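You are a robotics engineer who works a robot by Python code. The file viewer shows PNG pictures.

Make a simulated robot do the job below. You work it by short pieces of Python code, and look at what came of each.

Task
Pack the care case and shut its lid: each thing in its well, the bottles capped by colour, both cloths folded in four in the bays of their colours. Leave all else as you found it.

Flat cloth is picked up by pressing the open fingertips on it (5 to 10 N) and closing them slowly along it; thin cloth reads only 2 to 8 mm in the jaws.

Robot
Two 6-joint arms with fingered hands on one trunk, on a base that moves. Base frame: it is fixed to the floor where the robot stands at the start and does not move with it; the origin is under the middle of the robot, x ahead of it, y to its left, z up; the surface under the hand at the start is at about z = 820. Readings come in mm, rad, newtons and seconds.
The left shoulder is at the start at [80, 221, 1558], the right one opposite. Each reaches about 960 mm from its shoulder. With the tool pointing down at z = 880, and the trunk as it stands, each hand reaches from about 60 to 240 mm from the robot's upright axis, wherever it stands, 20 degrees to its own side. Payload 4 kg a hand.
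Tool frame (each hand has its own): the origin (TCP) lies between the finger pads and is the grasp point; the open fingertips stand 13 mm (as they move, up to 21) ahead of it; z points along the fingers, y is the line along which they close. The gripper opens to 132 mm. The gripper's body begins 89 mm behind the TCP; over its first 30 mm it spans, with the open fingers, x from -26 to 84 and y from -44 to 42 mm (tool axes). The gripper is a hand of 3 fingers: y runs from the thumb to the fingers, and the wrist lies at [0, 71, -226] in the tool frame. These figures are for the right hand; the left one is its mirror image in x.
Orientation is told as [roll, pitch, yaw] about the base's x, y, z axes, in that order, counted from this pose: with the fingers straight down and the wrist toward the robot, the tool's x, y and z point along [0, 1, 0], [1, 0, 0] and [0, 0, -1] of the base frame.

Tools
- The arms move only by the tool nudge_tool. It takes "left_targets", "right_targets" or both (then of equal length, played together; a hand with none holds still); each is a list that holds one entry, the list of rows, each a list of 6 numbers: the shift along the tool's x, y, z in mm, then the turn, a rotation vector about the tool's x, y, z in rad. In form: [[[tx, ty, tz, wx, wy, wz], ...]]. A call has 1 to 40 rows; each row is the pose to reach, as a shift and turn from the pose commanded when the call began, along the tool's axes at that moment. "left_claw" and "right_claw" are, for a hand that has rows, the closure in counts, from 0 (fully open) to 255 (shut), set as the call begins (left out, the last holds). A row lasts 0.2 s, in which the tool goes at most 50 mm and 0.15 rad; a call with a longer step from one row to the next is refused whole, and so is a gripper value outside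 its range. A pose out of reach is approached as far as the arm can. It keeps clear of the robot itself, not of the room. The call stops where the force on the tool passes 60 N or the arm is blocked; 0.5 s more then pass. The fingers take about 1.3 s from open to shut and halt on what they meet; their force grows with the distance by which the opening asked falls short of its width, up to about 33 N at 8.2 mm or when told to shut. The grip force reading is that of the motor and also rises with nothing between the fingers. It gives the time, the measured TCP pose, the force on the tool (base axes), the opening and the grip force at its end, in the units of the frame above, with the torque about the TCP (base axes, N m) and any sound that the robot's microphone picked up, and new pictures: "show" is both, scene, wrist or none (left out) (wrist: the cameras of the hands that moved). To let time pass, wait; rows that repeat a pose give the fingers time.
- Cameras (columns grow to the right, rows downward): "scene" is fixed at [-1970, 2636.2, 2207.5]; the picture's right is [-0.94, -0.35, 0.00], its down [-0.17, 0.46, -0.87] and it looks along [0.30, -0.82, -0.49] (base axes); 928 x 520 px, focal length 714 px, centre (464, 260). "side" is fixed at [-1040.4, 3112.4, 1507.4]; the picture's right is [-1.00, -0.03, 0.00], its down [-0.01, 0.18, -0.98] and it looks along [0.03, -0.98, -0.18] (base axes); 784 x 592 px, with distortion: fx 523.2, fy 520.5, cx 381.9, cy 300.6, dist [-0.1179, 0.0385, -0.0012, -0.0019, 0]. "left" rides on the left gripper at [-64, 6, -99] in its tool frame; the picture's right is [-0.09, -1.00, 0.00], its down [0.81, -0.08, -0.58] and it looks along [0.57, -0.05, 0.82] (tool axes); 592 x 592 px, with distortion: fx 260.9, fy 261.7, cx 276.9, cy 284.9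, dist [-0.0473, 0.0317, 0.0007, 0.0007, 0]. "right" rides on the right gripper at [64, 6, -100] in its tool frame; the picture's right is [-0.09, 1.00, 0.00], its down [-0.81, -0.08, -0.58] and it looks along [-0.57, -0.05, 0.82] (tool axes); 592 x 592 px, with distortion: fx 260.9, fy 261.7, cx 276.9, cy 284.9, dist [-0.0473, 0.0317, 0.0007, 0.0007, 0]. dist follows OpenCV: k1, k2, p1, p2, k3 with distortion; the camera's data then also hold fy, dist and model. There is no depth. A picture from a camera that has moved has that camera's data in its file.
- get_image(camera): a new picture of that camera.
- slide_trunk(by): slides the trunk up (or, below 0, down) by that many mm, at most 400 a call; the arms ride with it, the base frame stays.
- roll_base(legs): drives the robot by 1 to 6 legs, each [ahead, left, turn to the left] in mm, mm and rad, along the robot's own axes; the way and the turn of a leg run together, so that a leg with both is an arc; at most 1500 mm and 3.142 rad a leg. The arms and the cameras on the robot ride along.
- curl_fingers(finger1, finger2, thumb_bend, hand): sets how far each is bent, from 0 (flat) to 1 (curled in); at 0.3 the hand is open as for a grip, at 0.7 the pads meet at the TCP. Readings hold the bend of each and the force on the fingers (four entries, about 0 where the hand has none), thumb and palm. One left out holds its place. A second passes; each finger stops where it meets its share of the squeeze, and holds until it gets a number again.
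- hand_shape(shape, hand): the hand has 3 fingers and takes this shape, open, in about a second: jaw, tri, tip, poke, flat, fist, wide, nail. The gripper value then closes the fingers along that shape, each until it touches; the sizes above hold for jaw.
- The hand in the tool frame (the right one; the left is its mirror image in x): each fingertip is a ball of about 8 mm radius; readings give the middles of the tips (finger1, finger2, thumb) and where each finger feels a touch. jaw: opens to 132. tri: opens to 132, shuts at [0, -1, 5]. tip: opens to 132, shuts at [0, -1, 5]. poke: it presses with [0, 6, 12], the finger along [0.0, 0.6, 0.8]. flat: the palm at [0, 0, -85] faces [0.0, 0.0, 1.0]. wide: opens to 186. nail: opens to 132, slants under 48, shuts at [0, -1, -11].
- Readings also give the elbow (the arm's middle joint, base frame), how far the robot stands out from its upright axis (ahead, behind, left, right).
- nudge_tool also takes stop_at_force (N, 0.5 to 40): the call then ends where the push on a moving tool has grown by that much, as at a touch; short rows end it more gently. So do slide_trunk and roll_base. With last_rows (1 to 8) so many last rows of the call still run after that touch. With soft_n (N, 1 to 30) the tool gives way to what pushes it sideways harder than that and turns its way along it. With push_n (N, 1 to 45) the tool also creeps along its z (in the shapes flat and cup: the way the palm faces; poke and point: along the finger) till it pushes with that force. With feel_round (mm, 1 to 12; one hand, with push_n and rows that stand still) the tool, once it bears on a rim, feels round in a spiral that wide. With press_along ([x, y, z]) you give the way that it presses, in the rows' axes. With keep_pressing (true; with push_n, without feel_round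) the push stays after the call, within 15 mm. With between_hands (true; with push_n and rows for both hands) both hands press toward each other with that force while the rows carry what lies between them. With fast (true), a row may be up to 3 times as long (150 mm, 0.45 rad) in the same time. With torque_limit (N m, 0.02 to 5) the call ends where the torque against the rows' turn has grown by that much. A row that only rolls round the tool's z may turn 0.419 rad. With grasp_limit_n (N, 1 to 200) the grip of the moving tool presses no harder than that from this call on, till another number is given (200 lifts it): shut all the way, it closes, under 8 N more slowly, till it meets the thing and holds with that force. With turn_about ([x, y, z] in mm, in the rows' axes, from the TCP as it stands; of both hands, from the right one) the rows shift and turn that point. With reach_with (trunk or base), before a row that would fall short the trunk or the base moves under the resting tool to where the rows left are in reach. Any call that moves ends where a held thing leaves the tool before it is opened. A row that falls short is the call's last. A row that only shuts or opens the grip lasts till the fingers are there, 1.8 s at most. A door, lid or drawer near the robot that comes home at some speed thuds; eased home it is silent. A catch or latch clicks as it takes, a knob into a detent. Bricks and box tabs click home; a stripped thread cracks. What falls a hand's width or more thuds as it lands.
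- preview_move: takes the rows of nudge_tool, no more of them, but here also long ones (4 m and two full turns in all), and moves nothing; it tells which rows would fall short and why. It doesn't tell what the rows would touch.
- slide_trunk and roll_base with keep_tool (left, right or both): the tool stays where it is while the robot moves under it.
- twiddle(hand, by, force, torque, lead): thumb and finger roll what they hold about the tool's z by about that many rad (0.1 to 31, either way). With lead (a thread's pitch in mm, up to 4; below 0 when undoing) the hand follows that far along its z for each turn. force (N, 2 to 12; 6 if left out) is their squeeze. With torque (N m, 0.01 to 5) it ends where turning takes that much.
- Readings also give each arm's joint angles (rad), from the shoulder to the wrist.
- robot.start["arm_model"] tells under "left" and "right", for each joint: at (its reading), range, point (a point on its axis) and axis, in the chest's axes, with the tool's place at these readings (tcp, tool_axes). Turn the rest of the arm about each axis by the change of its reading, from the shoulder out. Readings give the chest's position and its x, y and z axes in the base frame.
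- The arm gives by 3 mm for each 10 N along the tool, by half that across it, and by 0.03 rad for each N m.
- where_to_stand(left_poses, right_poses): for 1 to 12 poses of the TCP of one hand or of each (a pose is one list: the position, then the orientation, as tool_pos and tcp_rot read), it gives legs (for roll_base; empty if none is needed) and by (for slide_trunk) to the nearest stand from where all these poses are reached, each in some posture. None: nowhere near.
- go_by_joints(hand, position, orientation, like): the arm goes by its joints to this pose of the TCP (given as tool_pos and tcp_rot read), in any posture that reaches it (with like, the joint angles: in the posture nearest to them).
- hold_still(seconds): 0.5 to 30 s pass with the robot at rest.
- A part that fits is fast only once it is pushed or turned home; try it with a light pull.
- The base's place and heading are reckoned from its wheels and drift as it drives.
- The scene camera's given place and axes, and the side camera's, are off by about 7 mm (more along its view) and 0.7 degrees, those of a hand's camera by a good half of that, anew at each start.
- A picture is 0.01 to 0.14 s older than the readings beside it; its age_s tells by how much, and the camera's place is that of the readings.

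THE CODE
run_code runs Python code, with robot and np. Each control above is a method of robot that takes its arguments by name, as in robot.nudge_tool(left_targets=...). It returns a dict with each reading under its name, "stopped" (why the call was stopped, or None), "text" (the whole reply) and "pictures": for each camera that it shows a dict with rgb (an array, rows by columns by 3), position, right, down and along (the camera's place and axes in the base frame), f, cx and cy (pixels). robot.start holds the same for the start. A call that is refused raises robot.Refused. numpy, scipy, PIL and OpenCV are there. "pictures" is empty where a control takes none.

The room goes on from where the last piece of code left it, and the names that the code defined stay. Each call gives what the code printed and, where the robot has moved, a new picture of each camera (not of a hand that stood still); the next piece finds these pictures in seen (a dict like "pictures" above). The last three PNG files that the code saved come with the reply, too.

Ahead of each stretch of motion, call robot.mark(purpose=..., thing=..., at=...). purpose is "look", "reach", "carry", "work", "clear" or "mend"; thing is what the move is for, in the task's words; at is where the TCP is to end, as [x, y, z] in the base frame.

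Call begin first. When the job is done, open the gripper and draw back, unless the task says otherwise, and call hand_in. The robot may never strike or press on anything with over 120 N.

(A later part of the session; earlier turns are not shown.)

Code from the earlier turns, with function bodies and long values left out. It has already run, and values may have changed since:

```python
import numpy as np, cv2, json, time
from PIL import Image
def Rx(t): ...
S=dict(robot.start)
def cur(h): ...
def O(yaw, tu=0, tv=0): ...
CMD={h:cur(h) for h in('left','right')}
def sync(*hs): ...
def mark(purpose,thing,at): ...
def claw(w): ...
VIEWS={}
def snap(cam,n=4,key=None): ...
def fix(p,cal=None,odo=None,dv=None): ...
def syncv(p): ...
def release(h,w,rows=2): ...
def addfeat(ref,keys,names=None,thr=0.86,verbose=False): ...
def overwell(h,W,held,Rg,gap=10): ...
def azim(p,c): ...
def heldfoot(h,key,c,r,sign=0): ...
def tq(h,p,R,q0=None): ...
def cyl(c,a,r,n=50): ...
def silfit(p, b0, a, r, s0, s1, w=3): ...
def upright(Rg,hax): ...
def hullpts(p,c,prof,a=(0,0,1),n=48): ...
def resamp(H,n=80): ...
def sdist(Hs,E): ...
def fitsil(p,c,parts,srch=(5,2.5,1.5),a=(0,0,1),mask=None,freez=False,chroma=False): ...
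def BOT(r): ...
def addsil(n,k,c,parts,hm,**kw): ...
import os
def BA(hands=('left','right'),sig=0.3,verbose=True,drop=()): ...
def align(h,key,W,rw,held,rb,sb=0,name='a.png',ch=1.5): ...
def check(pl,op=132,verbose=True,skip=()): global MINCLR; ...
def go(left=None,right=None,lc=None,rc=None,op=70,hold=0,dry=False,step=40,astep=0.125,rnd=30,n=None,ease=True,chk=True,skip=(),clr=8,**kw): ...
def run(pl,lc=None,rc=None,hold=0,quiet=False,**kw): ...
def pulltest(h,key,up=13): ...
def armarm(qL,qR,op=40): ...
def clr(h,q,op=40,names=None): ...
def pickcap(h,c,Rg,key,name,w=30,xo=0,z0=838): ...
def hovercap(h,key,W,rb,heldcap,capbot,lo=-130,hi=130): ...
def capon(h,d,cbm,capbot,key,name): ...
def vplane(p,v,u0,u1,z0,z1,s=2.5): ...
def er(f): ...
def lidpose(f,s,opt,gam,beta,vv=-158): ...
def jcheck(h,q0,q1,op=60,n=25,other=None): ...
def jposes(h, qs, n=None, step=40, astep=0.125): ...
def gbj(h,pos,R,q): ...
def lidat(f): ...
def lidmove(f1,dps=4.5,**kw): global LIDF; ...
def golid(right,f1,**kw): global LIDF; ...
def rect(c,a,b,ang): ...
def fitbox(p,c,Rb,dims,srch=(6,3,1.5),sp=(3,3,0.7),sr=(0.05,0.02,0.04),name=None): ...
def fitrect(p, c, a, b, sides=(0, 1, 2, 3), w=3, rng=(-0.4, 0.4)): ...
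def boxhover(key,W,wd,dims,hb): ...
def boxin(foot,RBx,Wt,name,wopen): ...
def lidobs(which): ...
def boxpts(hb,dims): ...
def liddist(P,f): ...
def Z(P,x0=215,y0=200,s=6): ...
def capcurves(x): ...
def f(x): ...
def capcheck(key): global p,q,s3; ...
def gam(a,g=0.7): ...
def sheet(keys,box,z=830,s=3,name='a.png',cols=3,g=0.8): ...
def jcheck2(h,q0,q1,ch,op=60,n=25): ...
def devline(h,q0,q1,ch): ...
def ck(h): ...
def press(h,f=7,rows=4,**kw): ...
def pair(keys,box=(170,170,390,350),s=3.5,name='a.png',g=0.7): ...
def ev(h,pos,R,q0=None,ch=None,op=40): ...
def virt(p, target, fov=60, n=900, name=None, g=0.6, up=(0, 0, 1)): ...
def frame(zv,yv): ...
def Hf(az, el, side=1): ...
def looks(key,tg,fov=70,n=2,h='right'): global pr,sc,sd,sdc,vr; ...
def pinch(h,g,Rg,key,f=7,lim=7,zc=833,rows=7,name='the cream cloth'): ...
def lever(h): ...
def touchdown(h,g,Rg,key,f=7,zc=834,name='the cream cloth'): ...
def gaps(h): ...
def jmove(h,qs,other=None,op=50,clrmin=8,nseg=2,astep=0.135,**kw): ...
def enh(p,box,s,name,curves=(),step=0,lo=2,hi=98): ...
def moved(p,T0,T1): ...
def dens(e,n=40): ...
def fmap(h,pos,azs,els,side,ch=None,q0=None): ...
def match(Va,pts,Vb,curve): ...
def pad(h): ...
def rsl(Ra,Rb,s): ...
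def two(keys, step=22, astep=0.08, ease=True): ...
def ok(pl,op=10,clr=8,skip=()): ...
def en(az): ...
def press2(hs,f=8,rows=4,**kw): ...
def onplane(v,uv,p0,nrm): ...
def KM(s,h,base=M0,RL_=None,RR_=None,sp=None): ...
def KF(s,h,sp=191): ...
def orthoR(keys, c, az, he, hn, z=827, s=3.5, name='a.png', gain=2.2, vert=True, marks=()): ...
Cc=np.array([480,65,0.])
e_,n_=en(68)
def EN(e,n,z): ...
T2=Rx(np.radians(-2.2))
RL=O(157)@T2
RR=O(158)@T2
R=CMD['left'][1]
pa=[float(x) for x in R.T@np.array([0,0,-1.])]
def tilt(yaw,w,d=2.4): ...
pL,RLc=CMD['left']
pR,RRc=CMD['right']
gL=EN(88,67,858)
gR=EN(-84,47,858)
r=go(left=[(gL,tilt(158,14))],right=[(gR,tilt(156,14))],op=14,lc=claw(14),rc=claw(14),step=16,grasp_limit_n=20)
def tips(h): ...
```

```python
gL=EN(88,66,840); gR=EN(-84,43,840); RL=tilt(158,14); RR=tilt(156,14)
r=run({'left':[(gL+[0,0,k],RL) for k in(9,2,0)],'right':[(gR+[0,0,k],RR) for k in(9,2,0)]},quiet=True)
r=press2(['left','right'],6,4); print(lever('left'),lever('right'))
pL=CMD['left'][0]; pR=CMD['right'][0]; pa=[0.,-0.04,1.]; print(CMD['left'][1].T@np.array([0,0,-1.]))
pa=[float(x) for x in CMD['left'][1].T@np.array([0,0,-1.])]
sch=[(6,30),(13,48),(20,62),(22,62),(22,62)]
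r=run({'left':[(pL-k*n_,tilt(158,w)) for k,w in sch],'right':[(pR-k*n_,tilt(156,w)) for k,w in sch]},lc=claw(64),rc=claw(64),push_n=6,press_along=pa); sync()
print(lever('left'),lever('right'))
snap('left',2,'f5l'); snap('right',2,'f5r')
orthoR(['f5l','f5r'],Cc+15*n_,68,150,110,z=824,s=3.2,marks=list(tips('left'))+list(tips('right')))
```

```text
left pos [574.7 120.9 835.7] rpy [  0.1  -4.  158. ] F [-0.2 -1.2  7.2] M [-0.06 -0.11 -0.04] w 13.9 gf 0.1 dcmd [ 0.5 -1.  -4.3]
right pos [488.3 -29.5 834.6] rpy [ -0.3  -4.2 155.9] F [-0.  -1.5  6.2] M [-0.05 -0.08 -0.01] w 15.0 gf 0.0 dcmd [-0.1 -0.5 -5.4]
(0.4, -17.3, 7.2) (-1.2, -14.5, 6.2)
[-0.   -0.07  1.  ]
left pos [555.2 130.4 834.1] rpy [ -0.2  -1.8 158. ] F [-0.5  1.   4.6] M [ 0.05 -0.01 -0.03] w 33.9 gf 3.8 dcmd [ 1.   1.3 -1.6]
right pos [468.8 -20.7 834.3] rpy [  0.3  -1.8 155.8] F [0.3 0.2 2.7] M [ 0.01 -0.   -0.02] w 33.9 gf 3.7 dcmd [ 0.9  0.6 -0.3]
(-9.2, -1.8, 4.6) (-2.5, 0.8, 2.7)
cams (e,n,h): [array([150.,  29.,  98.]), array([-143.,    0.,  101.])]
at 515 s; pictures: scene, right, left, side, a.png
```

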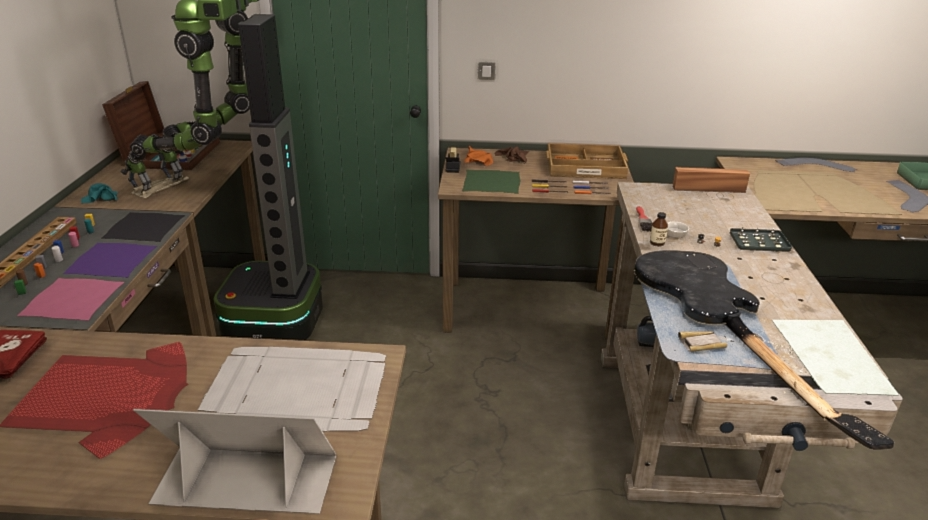

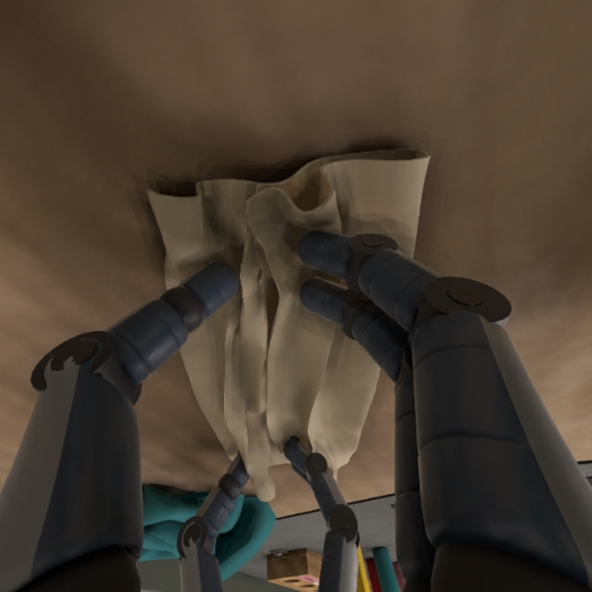

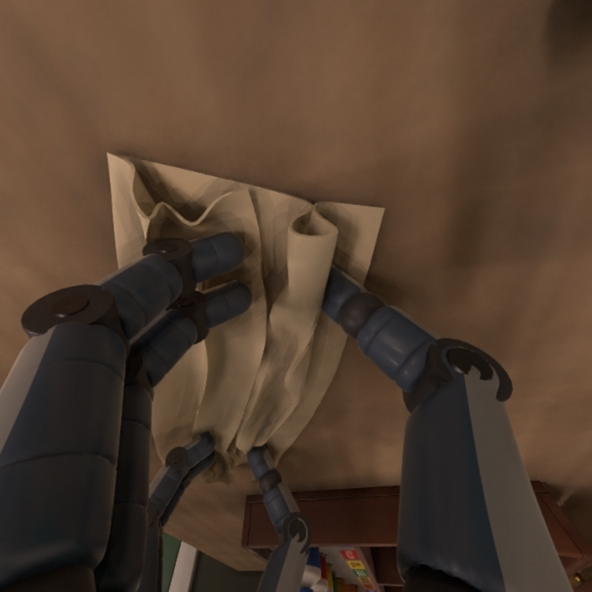

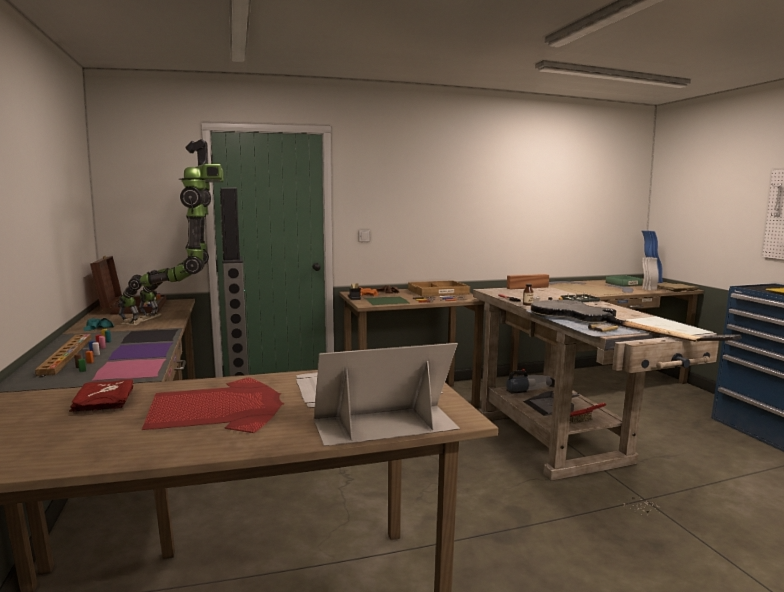

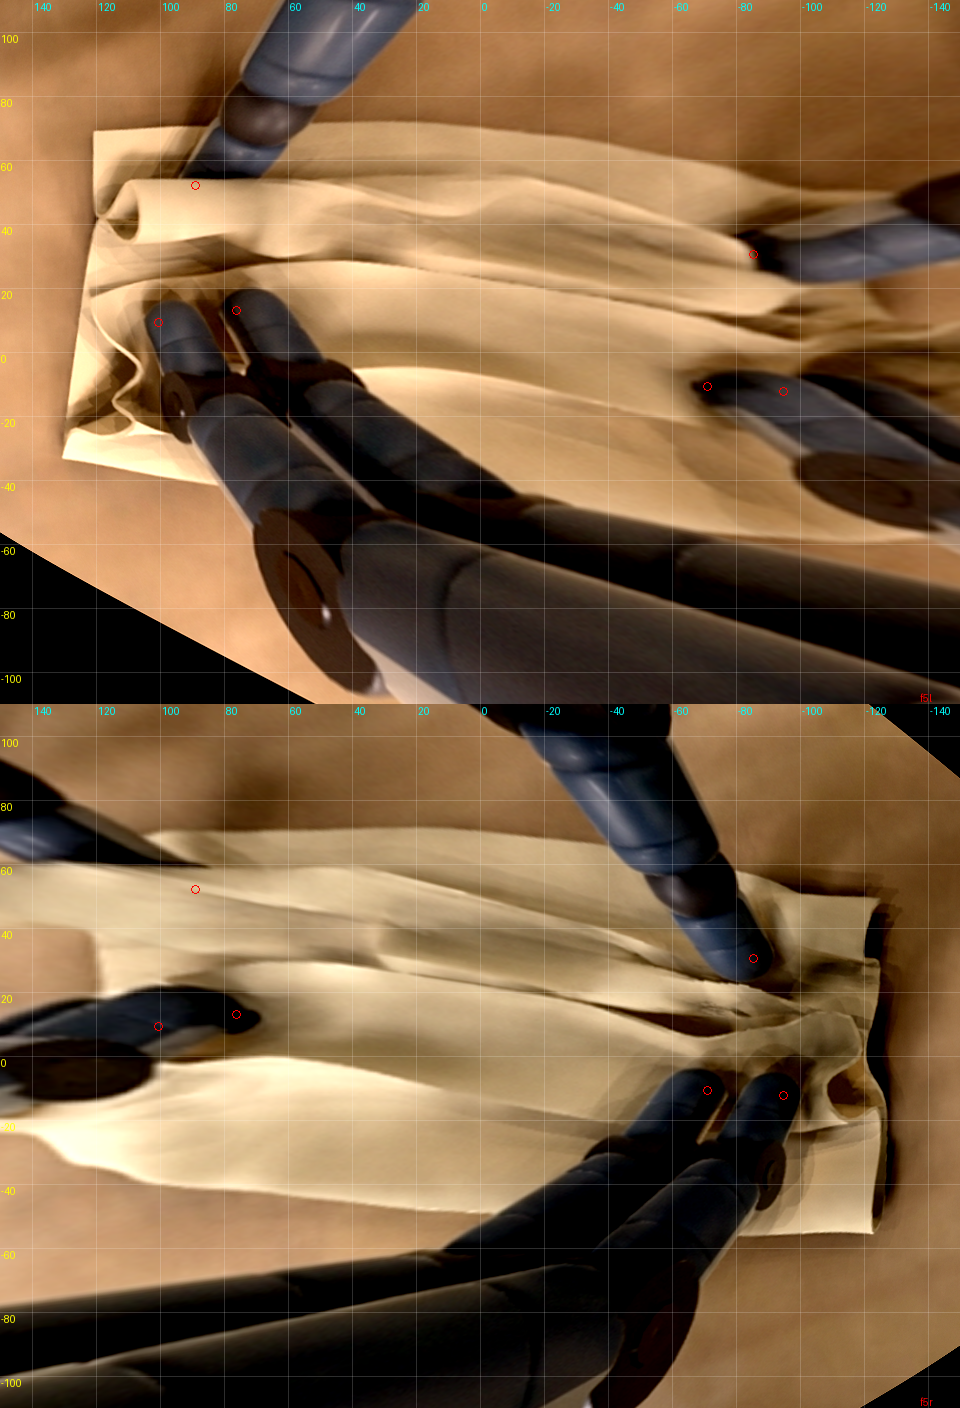

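```python
print(r['text'])
ims=[]
for k,tg in(('f5l',EN(100,45,832)),('f5r',EN(-100,20,832))):
    v=virt(fix(VIEWS[k]),tg,70,760,'t.png',g=0.6,up=e_*(-1 if k[-1]=='l' else 1)); VIEWS[k+'z']=v
    ims.append(np.clip((np.array(Image.open('t.png').convert('RGB')).astype(float)-60)*1.9,0,255).astype(np.uint8))
Image.fromarray(np.hstack(ims)).save('a.png'); os.remove('t.png')
```

```text
clock: 515.0
left_tool_pos: [491.9, 288.7, 834.1]
left_tcp_rot: [-0.003, -0.032, 3.057]
left_wrist_force: [-0.8, 0.8, 4.6]
left_moment: [0.05, 0.0, -0.03]
left_gripper_width: 33.9
left_grasp_force: 3.8
left_shape: tip
left_bend: [0.63, 0.65, 0.59]
left_finger forces: [0.0, 0.0, 0.0, 0.1, 0.1, 0.0]
left_fingertips: [[-11.6, 21.1, 2.8], [12.8, 17.2, 2.0], [0.1, -21.9, 1.3]]
left_joint angles: [-0.133, -0.063, 0.0, 1.464, 0.218, -0.761, 2.784]
left_elbow: [101.9, 240.4, 1152.0]
right_tool_pos: [454.0, 118.8, 834.3]
right_tcp_rot: [0.005, -0.032, 3.019]
right_wrist_force: [0.2, 0.3, 2.7]
right_moment: [0.01, 0.0, -0.02]
right_gripper_width: 33.9
right_grasp_force: 3.7
right_shape: jaw
right_bend: [0.64, 0.64, 0.59]
right_finger forces: [0.1, 0.0, 0.1, 0.0, 0.0, 0.0]
right_fingertips: [[11.9, 18.6, 2.3], [-11.9, 17.8, 2.9], [0.8, -23.7, 1.8]]
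right_joint angles: [-0.768, -0.028, 0.0, 1.426, -0.663, -1.203, -1.772]
right_elbow: [228.7, -161.5, 1160.9]
left joints allow a turn about the tool's z of: [5.934, 0.0]
right joints allow a turn about the tool's z of: [1.92, -0.873]
trunk travel left (down, up): [-786.0, 54.0]
robot x, y, heading: [77.4, -2.9, 0.297]
stands out: [549.0, 290.0, 302.0, 322.0]
chest position: [77.1, 3.0, 1534.8]
chest axes: [[0.9564, 0.2921, -0.001], [-0.2921, 0.9564, -0.0002], [0.0009, 0.0005, 1.0]]
at 515 s; pictures: a.png
```

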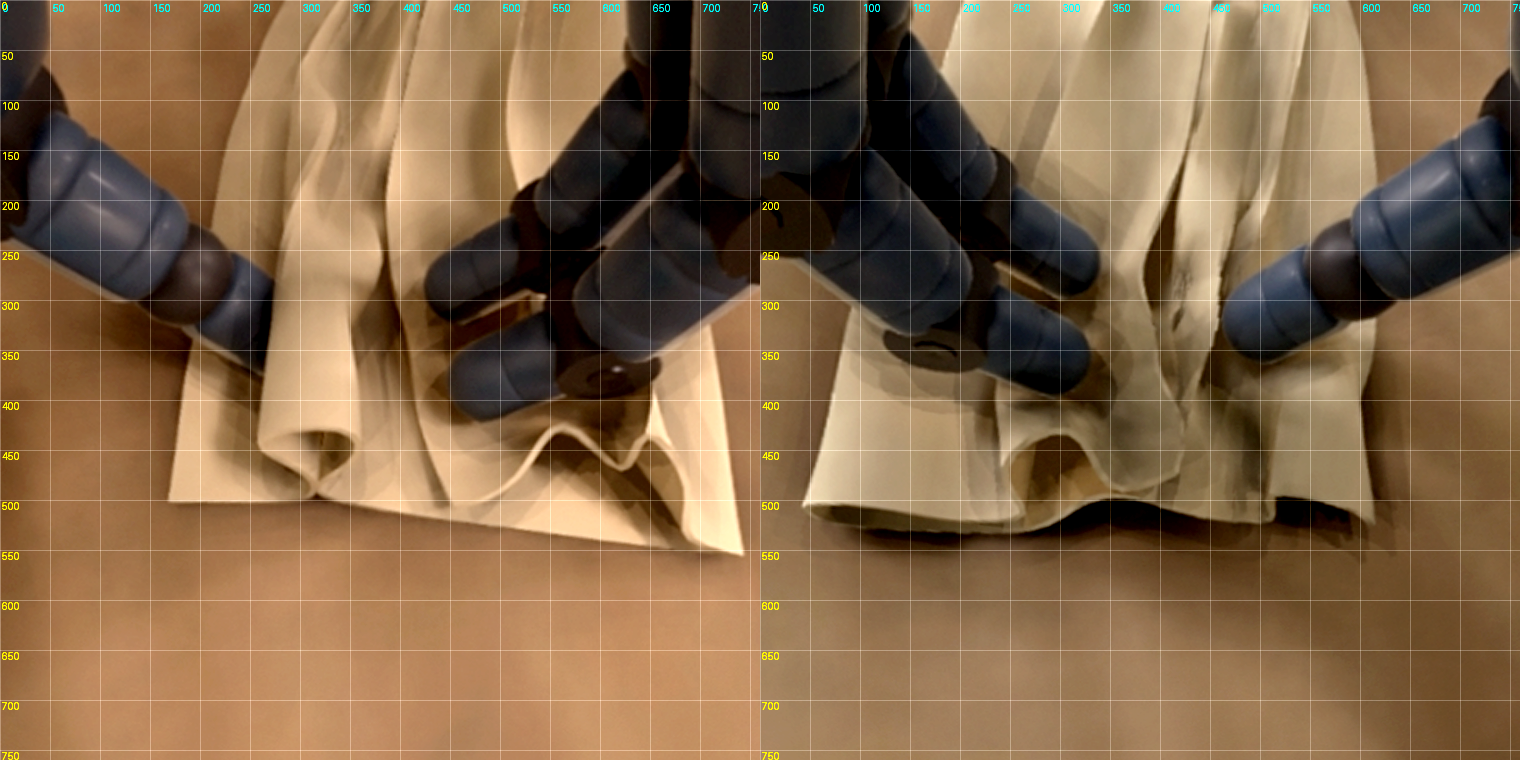

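```python
def about(h,P,R,shift=np.zeros(3)):
    t0,R0_=CMD[h]; return (P+shift+R@(R0_.T@(t0-P)),R)
pl={}
for h,yaw in(('left',156),('right',156)):
    P=tips(h)[2]; 
    sch=[(6,0),(12,2),(17,8),(20,17),(20,27),(20,37),(20,45),(20,48)]
    pl[h]=[about(h,P,O(yaw)@Rx(np.radians(-a)),k*n_+[0,0,0.8]) for a,k in sch]
print(ok(pl,op=34,clr=-6))
```

```text
left 8 rows; ikerr 0.000 margin 0.11 dq 0.10 qend [-0.19  0.29  1.07  0.09 -1.02  2.89] {'bench': (1, 'fing', 7), 'cloth2': (0, 'fing', 3)}
right 8 rows; ikerr 0.000 margin 0.77 dq 0.12 qend [-0.49  0.15  1.26 -0.29 -1.2  -2.16] {'bench': (2, 'fing', 7)}
 arm-arm (55, 'fore', 'wrist', 0)
True
at 515 s; pictures: scene, side
```

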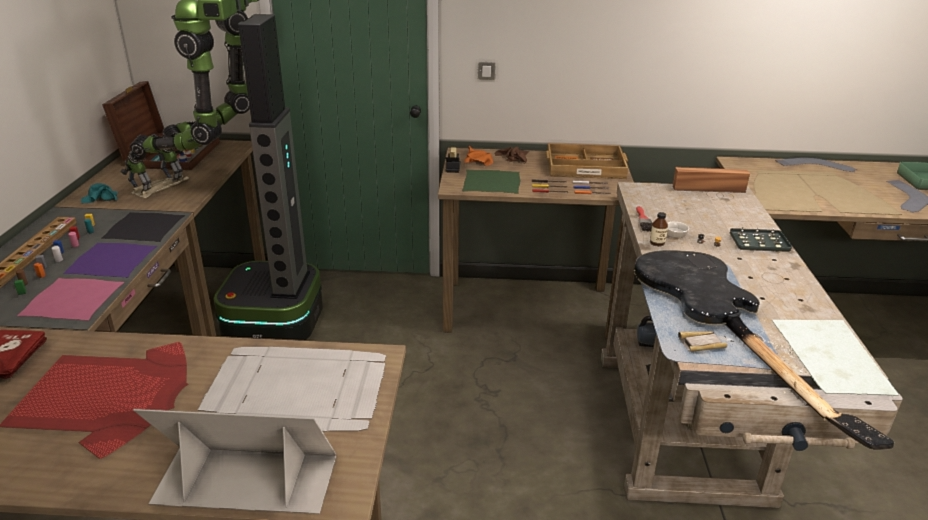

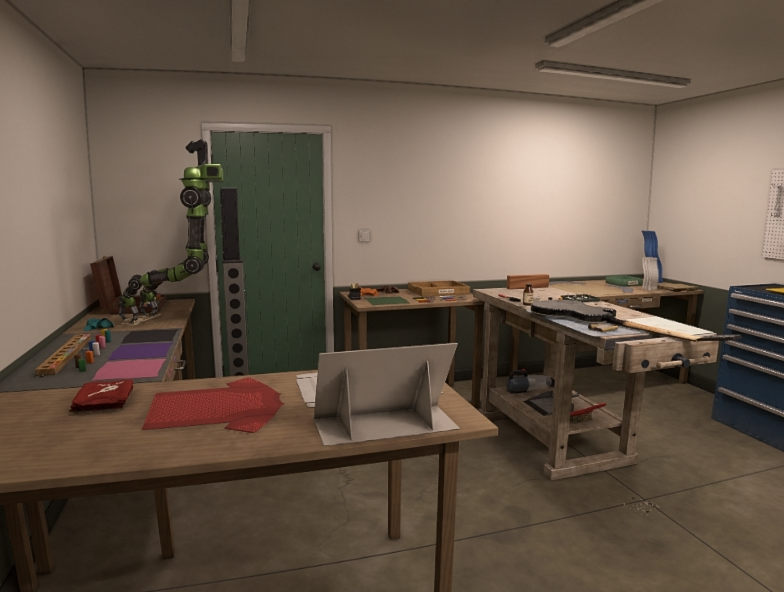

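```python
mark('mend','the cream cloth',pl['left'][-1][0])
r=run(pl,lc=claw(30),rc=claw(30),grasp_limit_n=7)
print(S['left_fingertips'],S['right_fingertips'])
snap('left',2,'f6l'); snap('right',2,'f6r')
orthoR(['f6l','f6r'],Cc+35*n_,68,150,110,z=824,s=3.2,marks=list(tips('left'))+list(tips('right')))
```

```text
STOPPED: stopped in row 5 (left hand): the held thing left the tool
left pos [560.7 128.1 841.5] rpy [  0.1 -13.9 155.9] F [ 1.3 -0.5  6.2] M [-0.02 -0.21 -0.01] w 29.7 gf 0.2 dcmd [0. 0. 0.]
right pos [472.5 -25.4 840.3] rpy [ -0.3 -14.5 156.2] F [-0.7  0.7  1.2] M [-0.05 -0.02 -0.01] w 23.0 gf 1.6 dcmd [0. 0. 0.]
[[-11.4, 22.6, 4.9], [11.6, 23.1, 4.7], [-0.1, -23.7, 3.4]] [[11.9, 14.5, 4.5], [-12.0, 16.4, 5.3], [-0.1, -23.1, 2.9]]
cams (e,n,h): [array([150.,  35., 103.]), array([-146.,    6.,  105.])]
at 517 s; pictures: scene, right, left, side, a.png
```

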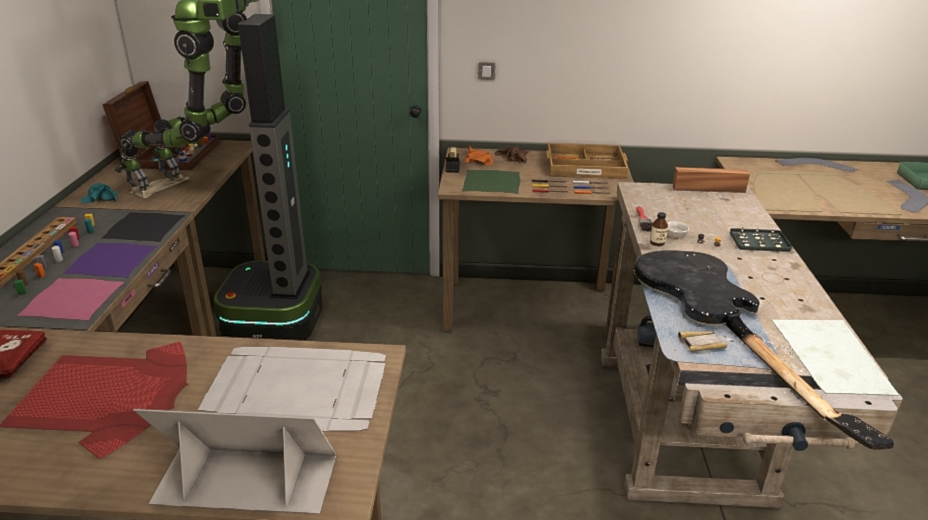

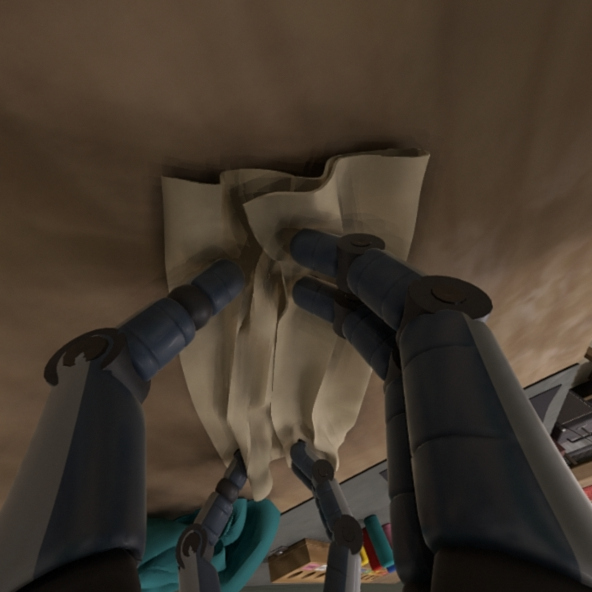

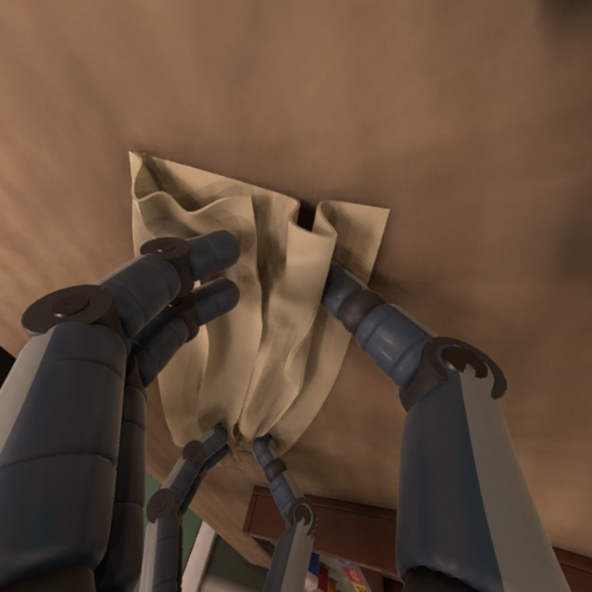

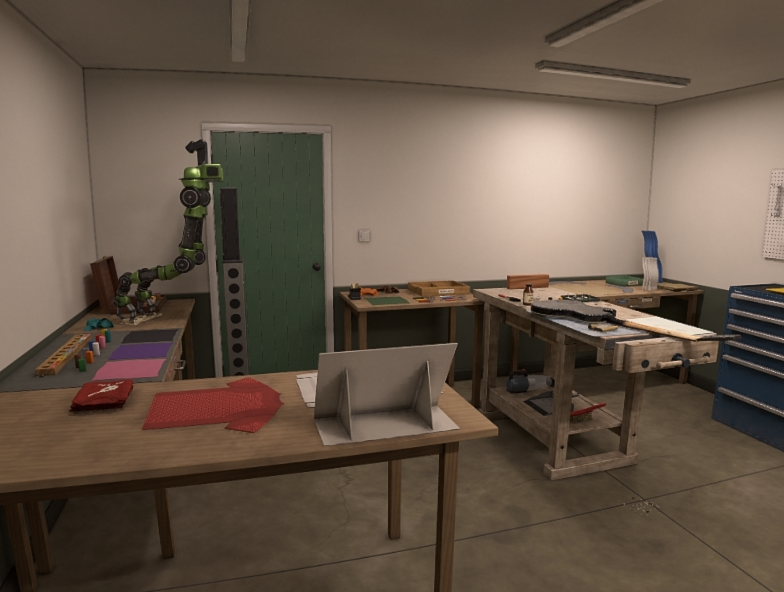

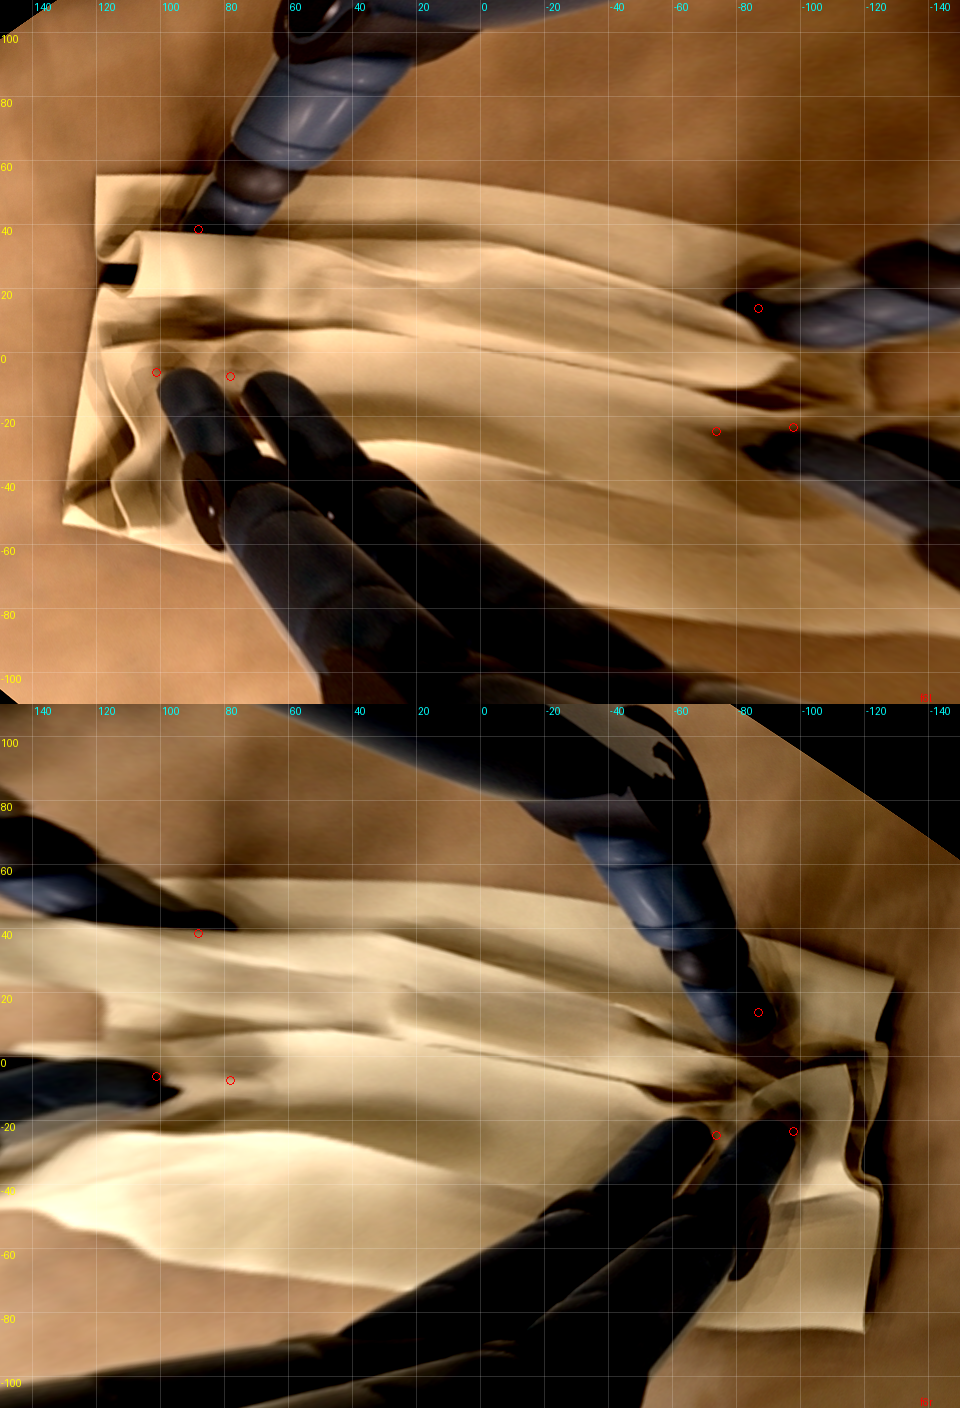

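```python
pl={}
for h,yaw,dz in(('left',156,0.5),('right',156,-1.0)):
    P=tips(h)[2]
    sch=[(17,5),(20,13),(20,22),(20,31),(20,39),(20,43)]
    pl[h]=[about(h,P,O(yaw)@Rx(np.radians(-a)),k*n_+[0,0,dz]) for a,k in sch]
r=run(pl)
print(S['left_fingertips'],S['right_fingertips'])
snap('left',2,'f7l'); snap('right',2,'f7r')
orthoR(['f7l','f7r'],Cc+45*n_,68,150,110,z=824,s=3.2,marks=list(tips('left'))+list(tips('right')))
```

```text
left pos [602.1 110.6 842.3] rpy [  0.  -19.9 155.7] F [-1.4  0.5  9.5] M [-0.07 -0.13  0.03] w 29.9 gf 0.1 dcmd [ 0.5 -0.9 -2. ]
right pos [514.2 -39.4 841.3] rpy [  0.3 -20.  156.2] F [-0.1  0.9  1.7] M [-0.03 -0.01  0.01] w 20.6 gf 0.6 dcmd [ 1.   2.3 -0. ]
[[-11.4, 22.6, 4.9], [11.6, 23.1, 4.7], [-0.1, -23.7, 3.4]] [[11.7, 13.9, 5.2], [-12.3, 13.9, 4.8], [-0.1, -21.1, 2.7]]
cams (e,n,h): [array([149.,  79., 102.]), array([-145.,   48.,  104.])]
at 519 s; pictures: scene, right, left, side, a.png
```

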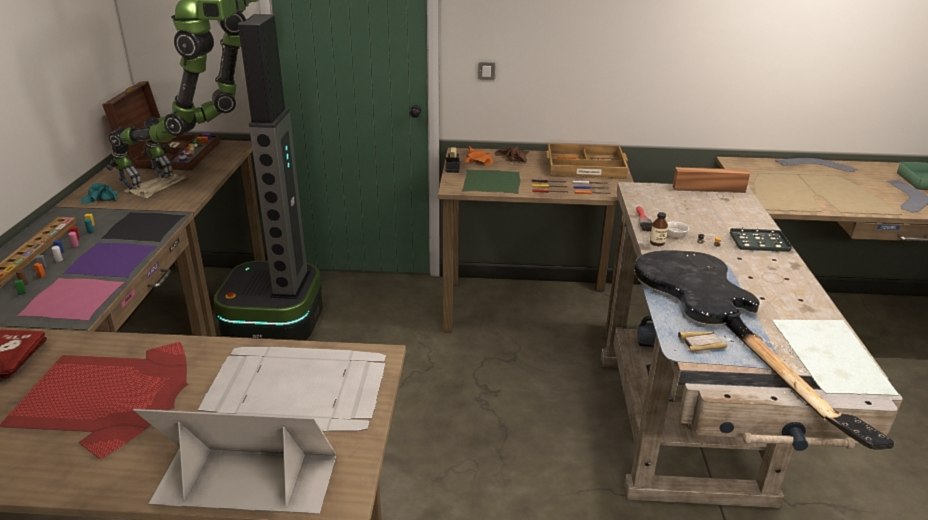

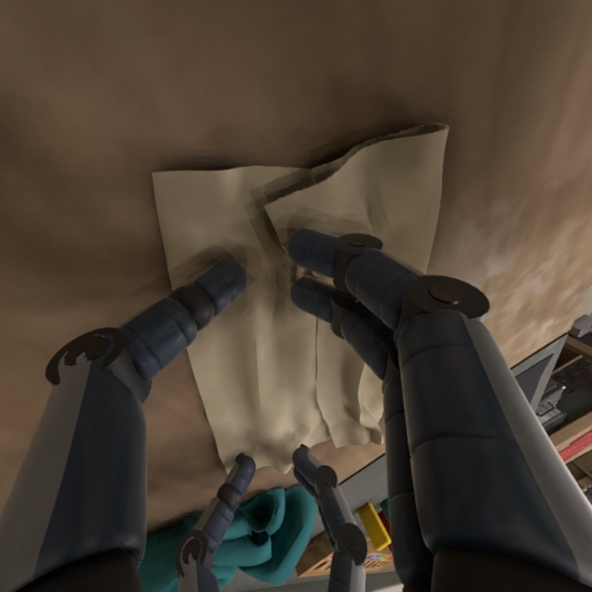

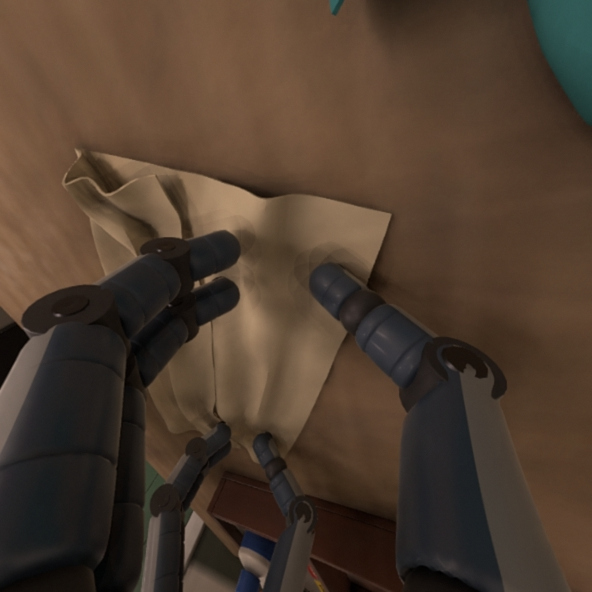

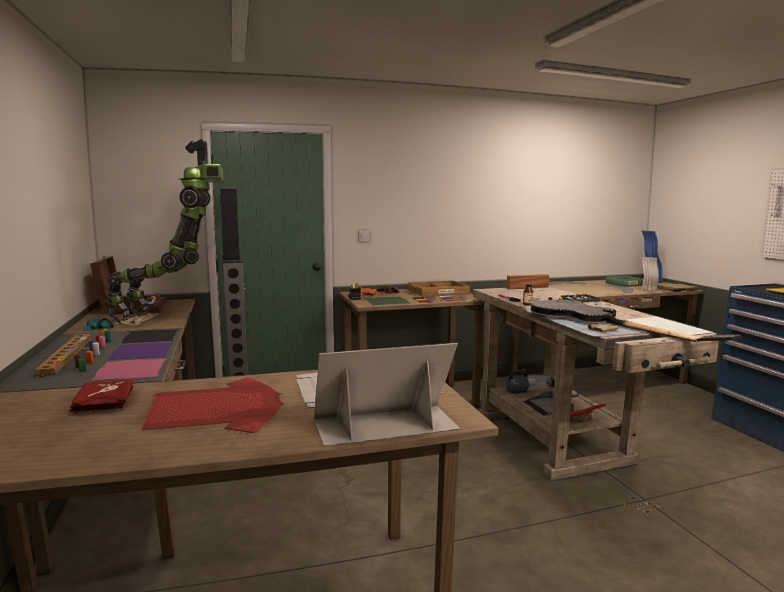

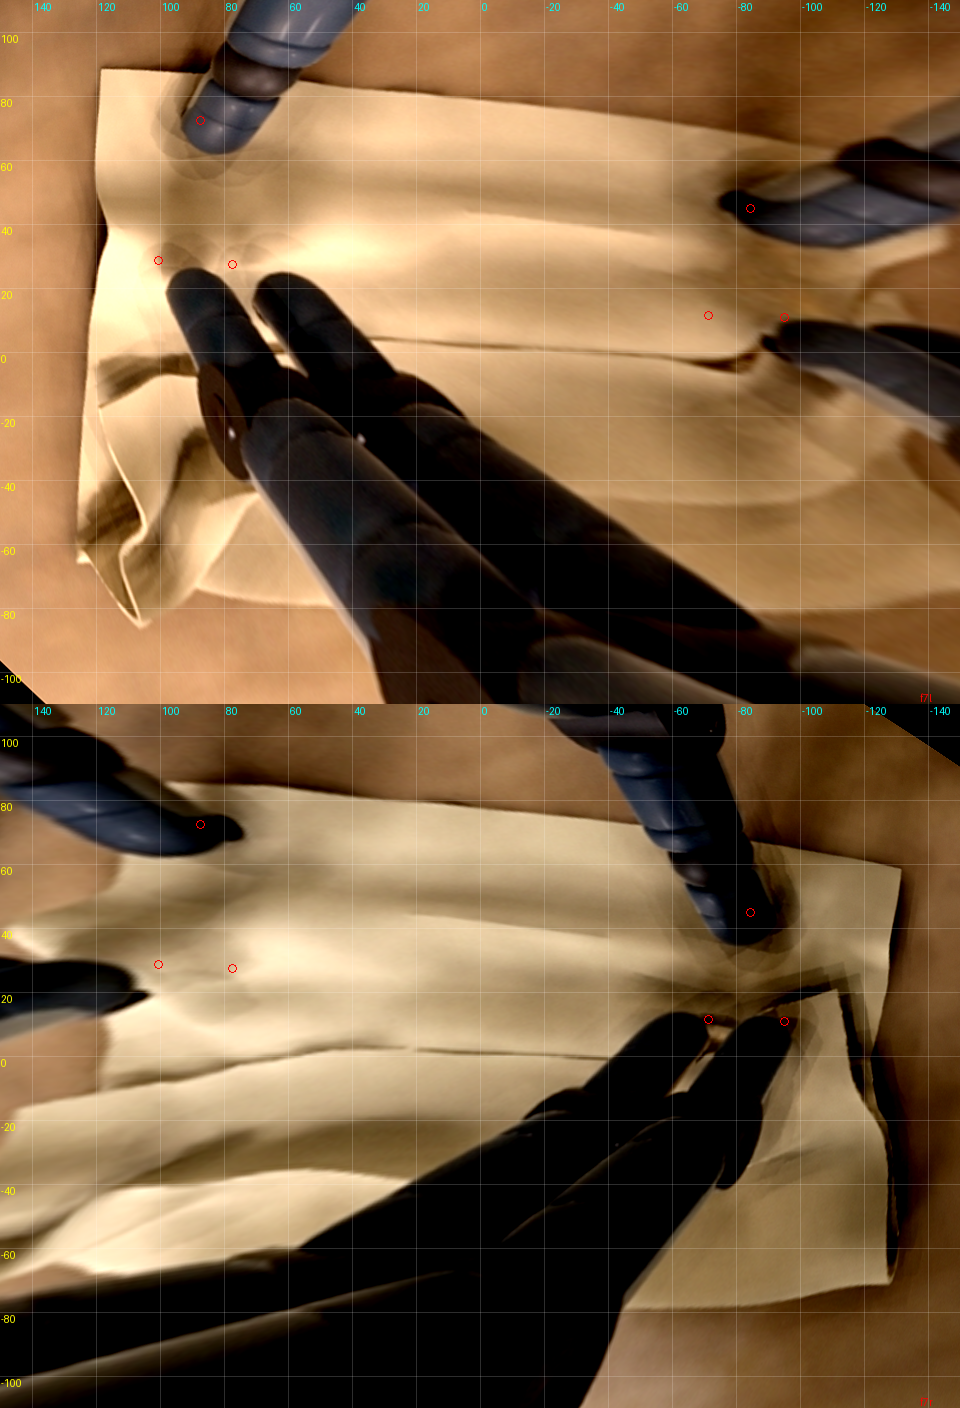

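```python
pL=CMD['left'][0]; pR=CMD['right'][0]
gL=EN(100,35,885); gR=EN(-102,58,885)
mark('mend','the cream cloth',gL)
r=go(left=[(pL+[0,0,28],CMD['left'][1]),(gL,O(156)@T2)],right=[(pR+[0,0,28],CMD['right'][1]),(gR,O(156)@T2)],op=34,lc=claw(36),rc=claw(36),step=20,rnd=12,clr=-5)
snap('left',4,'f8l'); snap('right',4,'f8r')
orthoR(['f8l','f8r'],Cc+45*n_,68,160,100,z=824,s=3.6,marks=list(tips('left'))+list(tips('right')))
```

```text
left 7 rows; ikerr 0.000 margin 0.11 dq 0.12 qend [-0.09 -0.09  1.64  0.25 -0.93  2.73] {'bench': (13, 'fing', 0), 'cloth2': (1, 'fing', 2)}
right 7 rows; ikerr 0.000 margin 0.73 dq 0.09 qend [-0.64 -0.05  1.6  -0.6  -1.25 -1.98] {'bench': (9, 'fing', 0)}
 arm-arm (61, 'fore', 'wrist', 0)
left pos [550.2 145.1 881. ] rpy [  0.2  -2.5 155.7] F [0.3 0.1 0.4] M [-0.01  0.01  0.02] w 35.9 gf 0.1 dcmd [ 0.2  0.5 -4. ]
right pos [496.8 -49.  883.1] rpy [  0.3  -2.3 155.9] F [-0.1  0.   0.9] M [-0.03  0.02  0.03] w 37.3 gf 0.0 dcmd [ 1.2  2.3 -1.9]
cams (e,n,h): [array([162.,  -7., 144.]), array([-159.,    8.,  150.])]
at 521 s; pictures: scene, right, left, side, a.png
```

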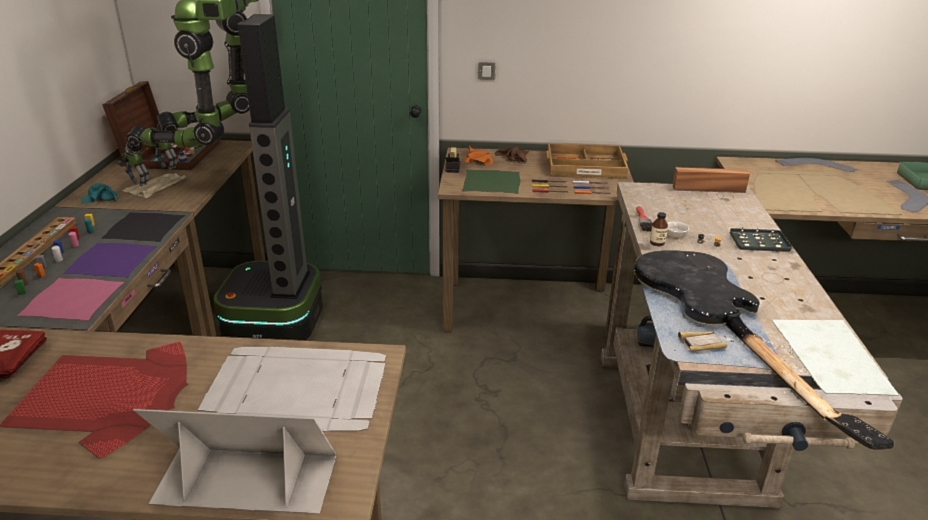

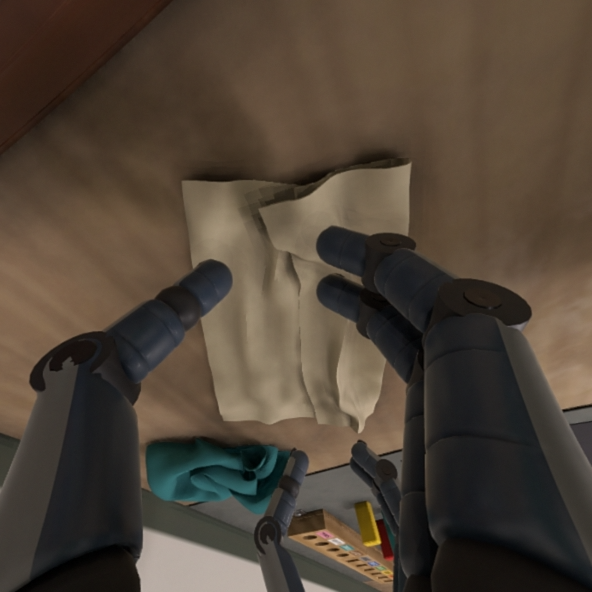

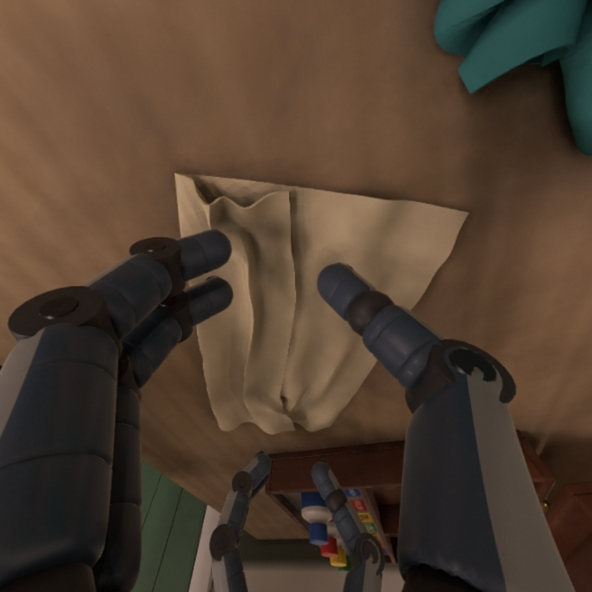

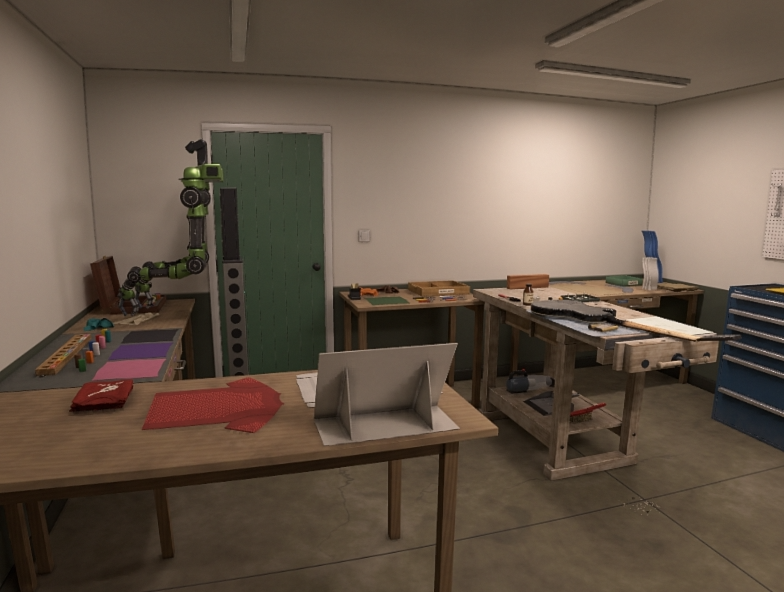

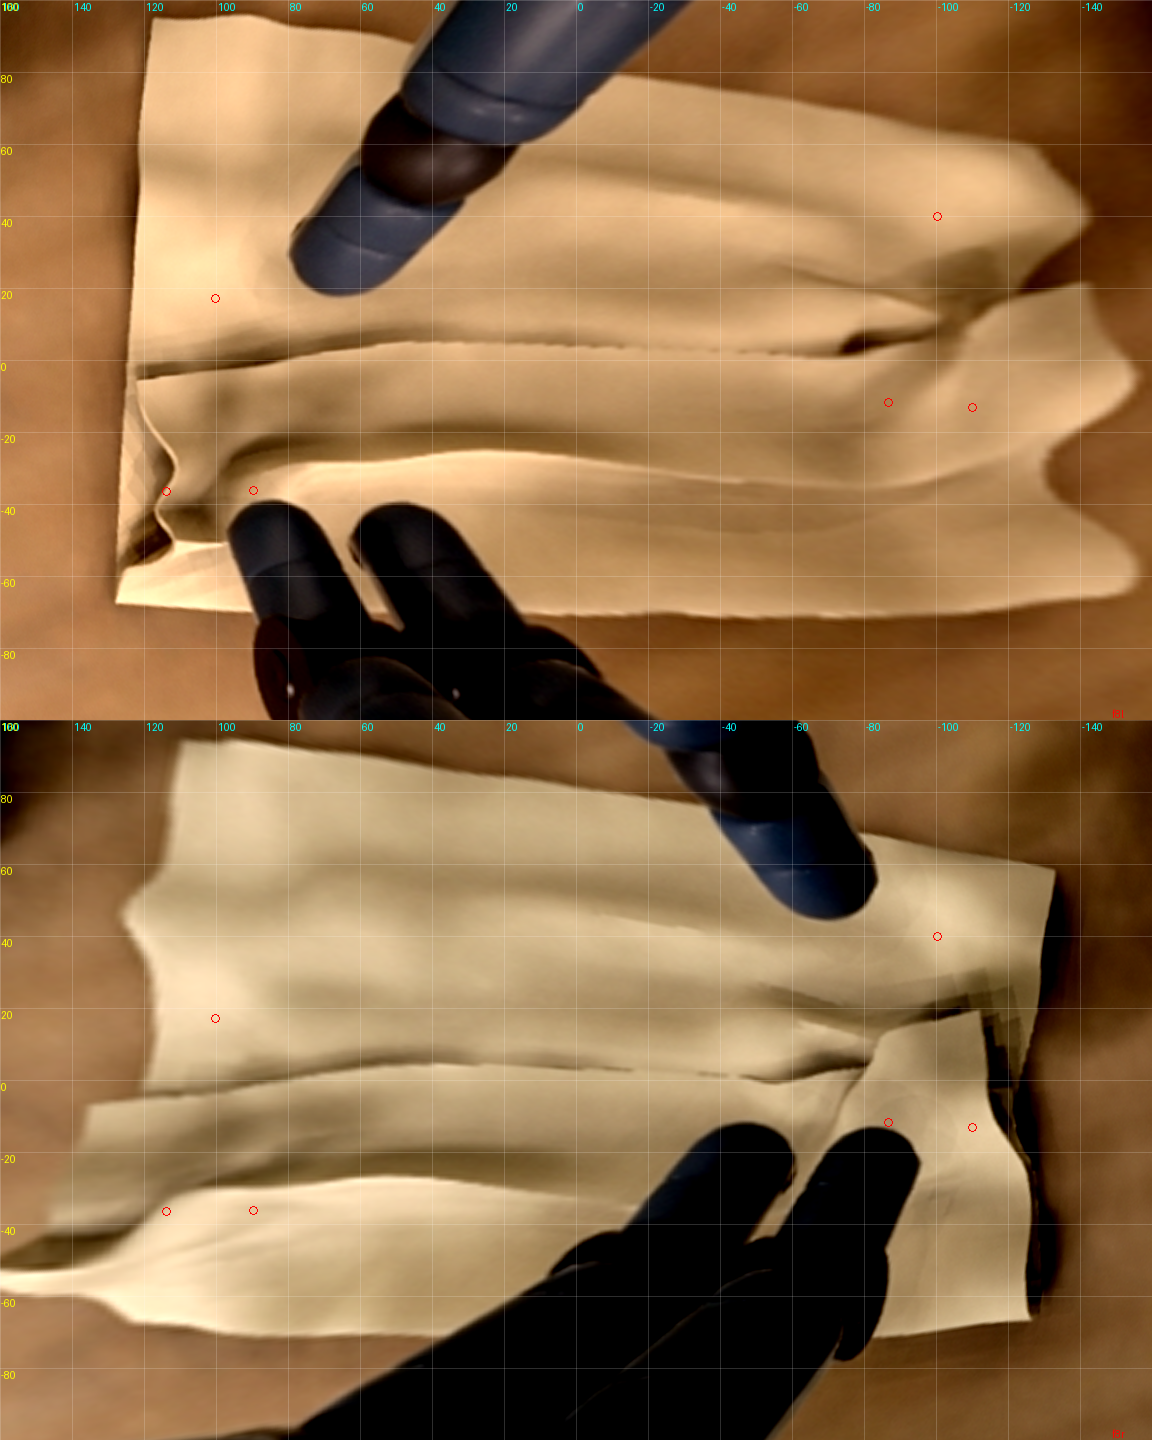

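```python
sync()
T8=Rx(np.radians(-7)); RL=O(158)@T8; RR=O(160)@T8
gL=EN(103,45-19,842); gR=EN(-101,45+1,843)
r=go(left=[(gL+[0,0,18],RL),(gL,RL)],right=[(gR+[0,0,18],RR),(gR,RR)],op=36,step=12,rnd=8,clr=-5)
for h in('left','right'): print(((tips(h)-Cc-45*n_)@np.array([e_,n_,[0,0,1]]).T).round(1))
snap('left',2,'f9l'); snap('right',2,'f9r')
```

```text
left 6 rows; ikerr 0.000 margin 0.22 dq 0.04 qend [-0.09 -0.05  1.48  0.2  -0.89  2.77] {'bench': (6, 'fing', 5), 'cloth2': (30, 'fing', 5)}
right 6 rows; ikerr 0.000 margin 0.77 dq 0.03 qend [-0.62 -0.02  1.46 -0.51 -1.14 -2.03] {'bench': (7, 'fing', 5)}
left pos [543.  150.1 842. ] rpy [ -0.5  -6.8 158.1] F [0.1 0.2 0.4] M [-0.03 -0.   -0.02] w 35.9 gf 0.1 dcmd [ 0.3 -0.6  0. ]
right pos [486.1 -45.8 843.5] rpy [  0.1  -6.8 160.2] F [ 0.2 -0.1  0.2] M [0.02 0.   0.  ] w 37.3 gf 0.1 dcmd [1.3 0.1 0.5]
[[114.7 -45.6 840.5]
 [ 90.4 -44.5 839.8]
 [103.2   8.1 834.8]]
[[-113.2  -23.7  842.1]
 [ -89.8  -24.1  841.5]
 [ -99.4   28.3  835.6]]
at 522 s; pictures: scene, right, left, side
```

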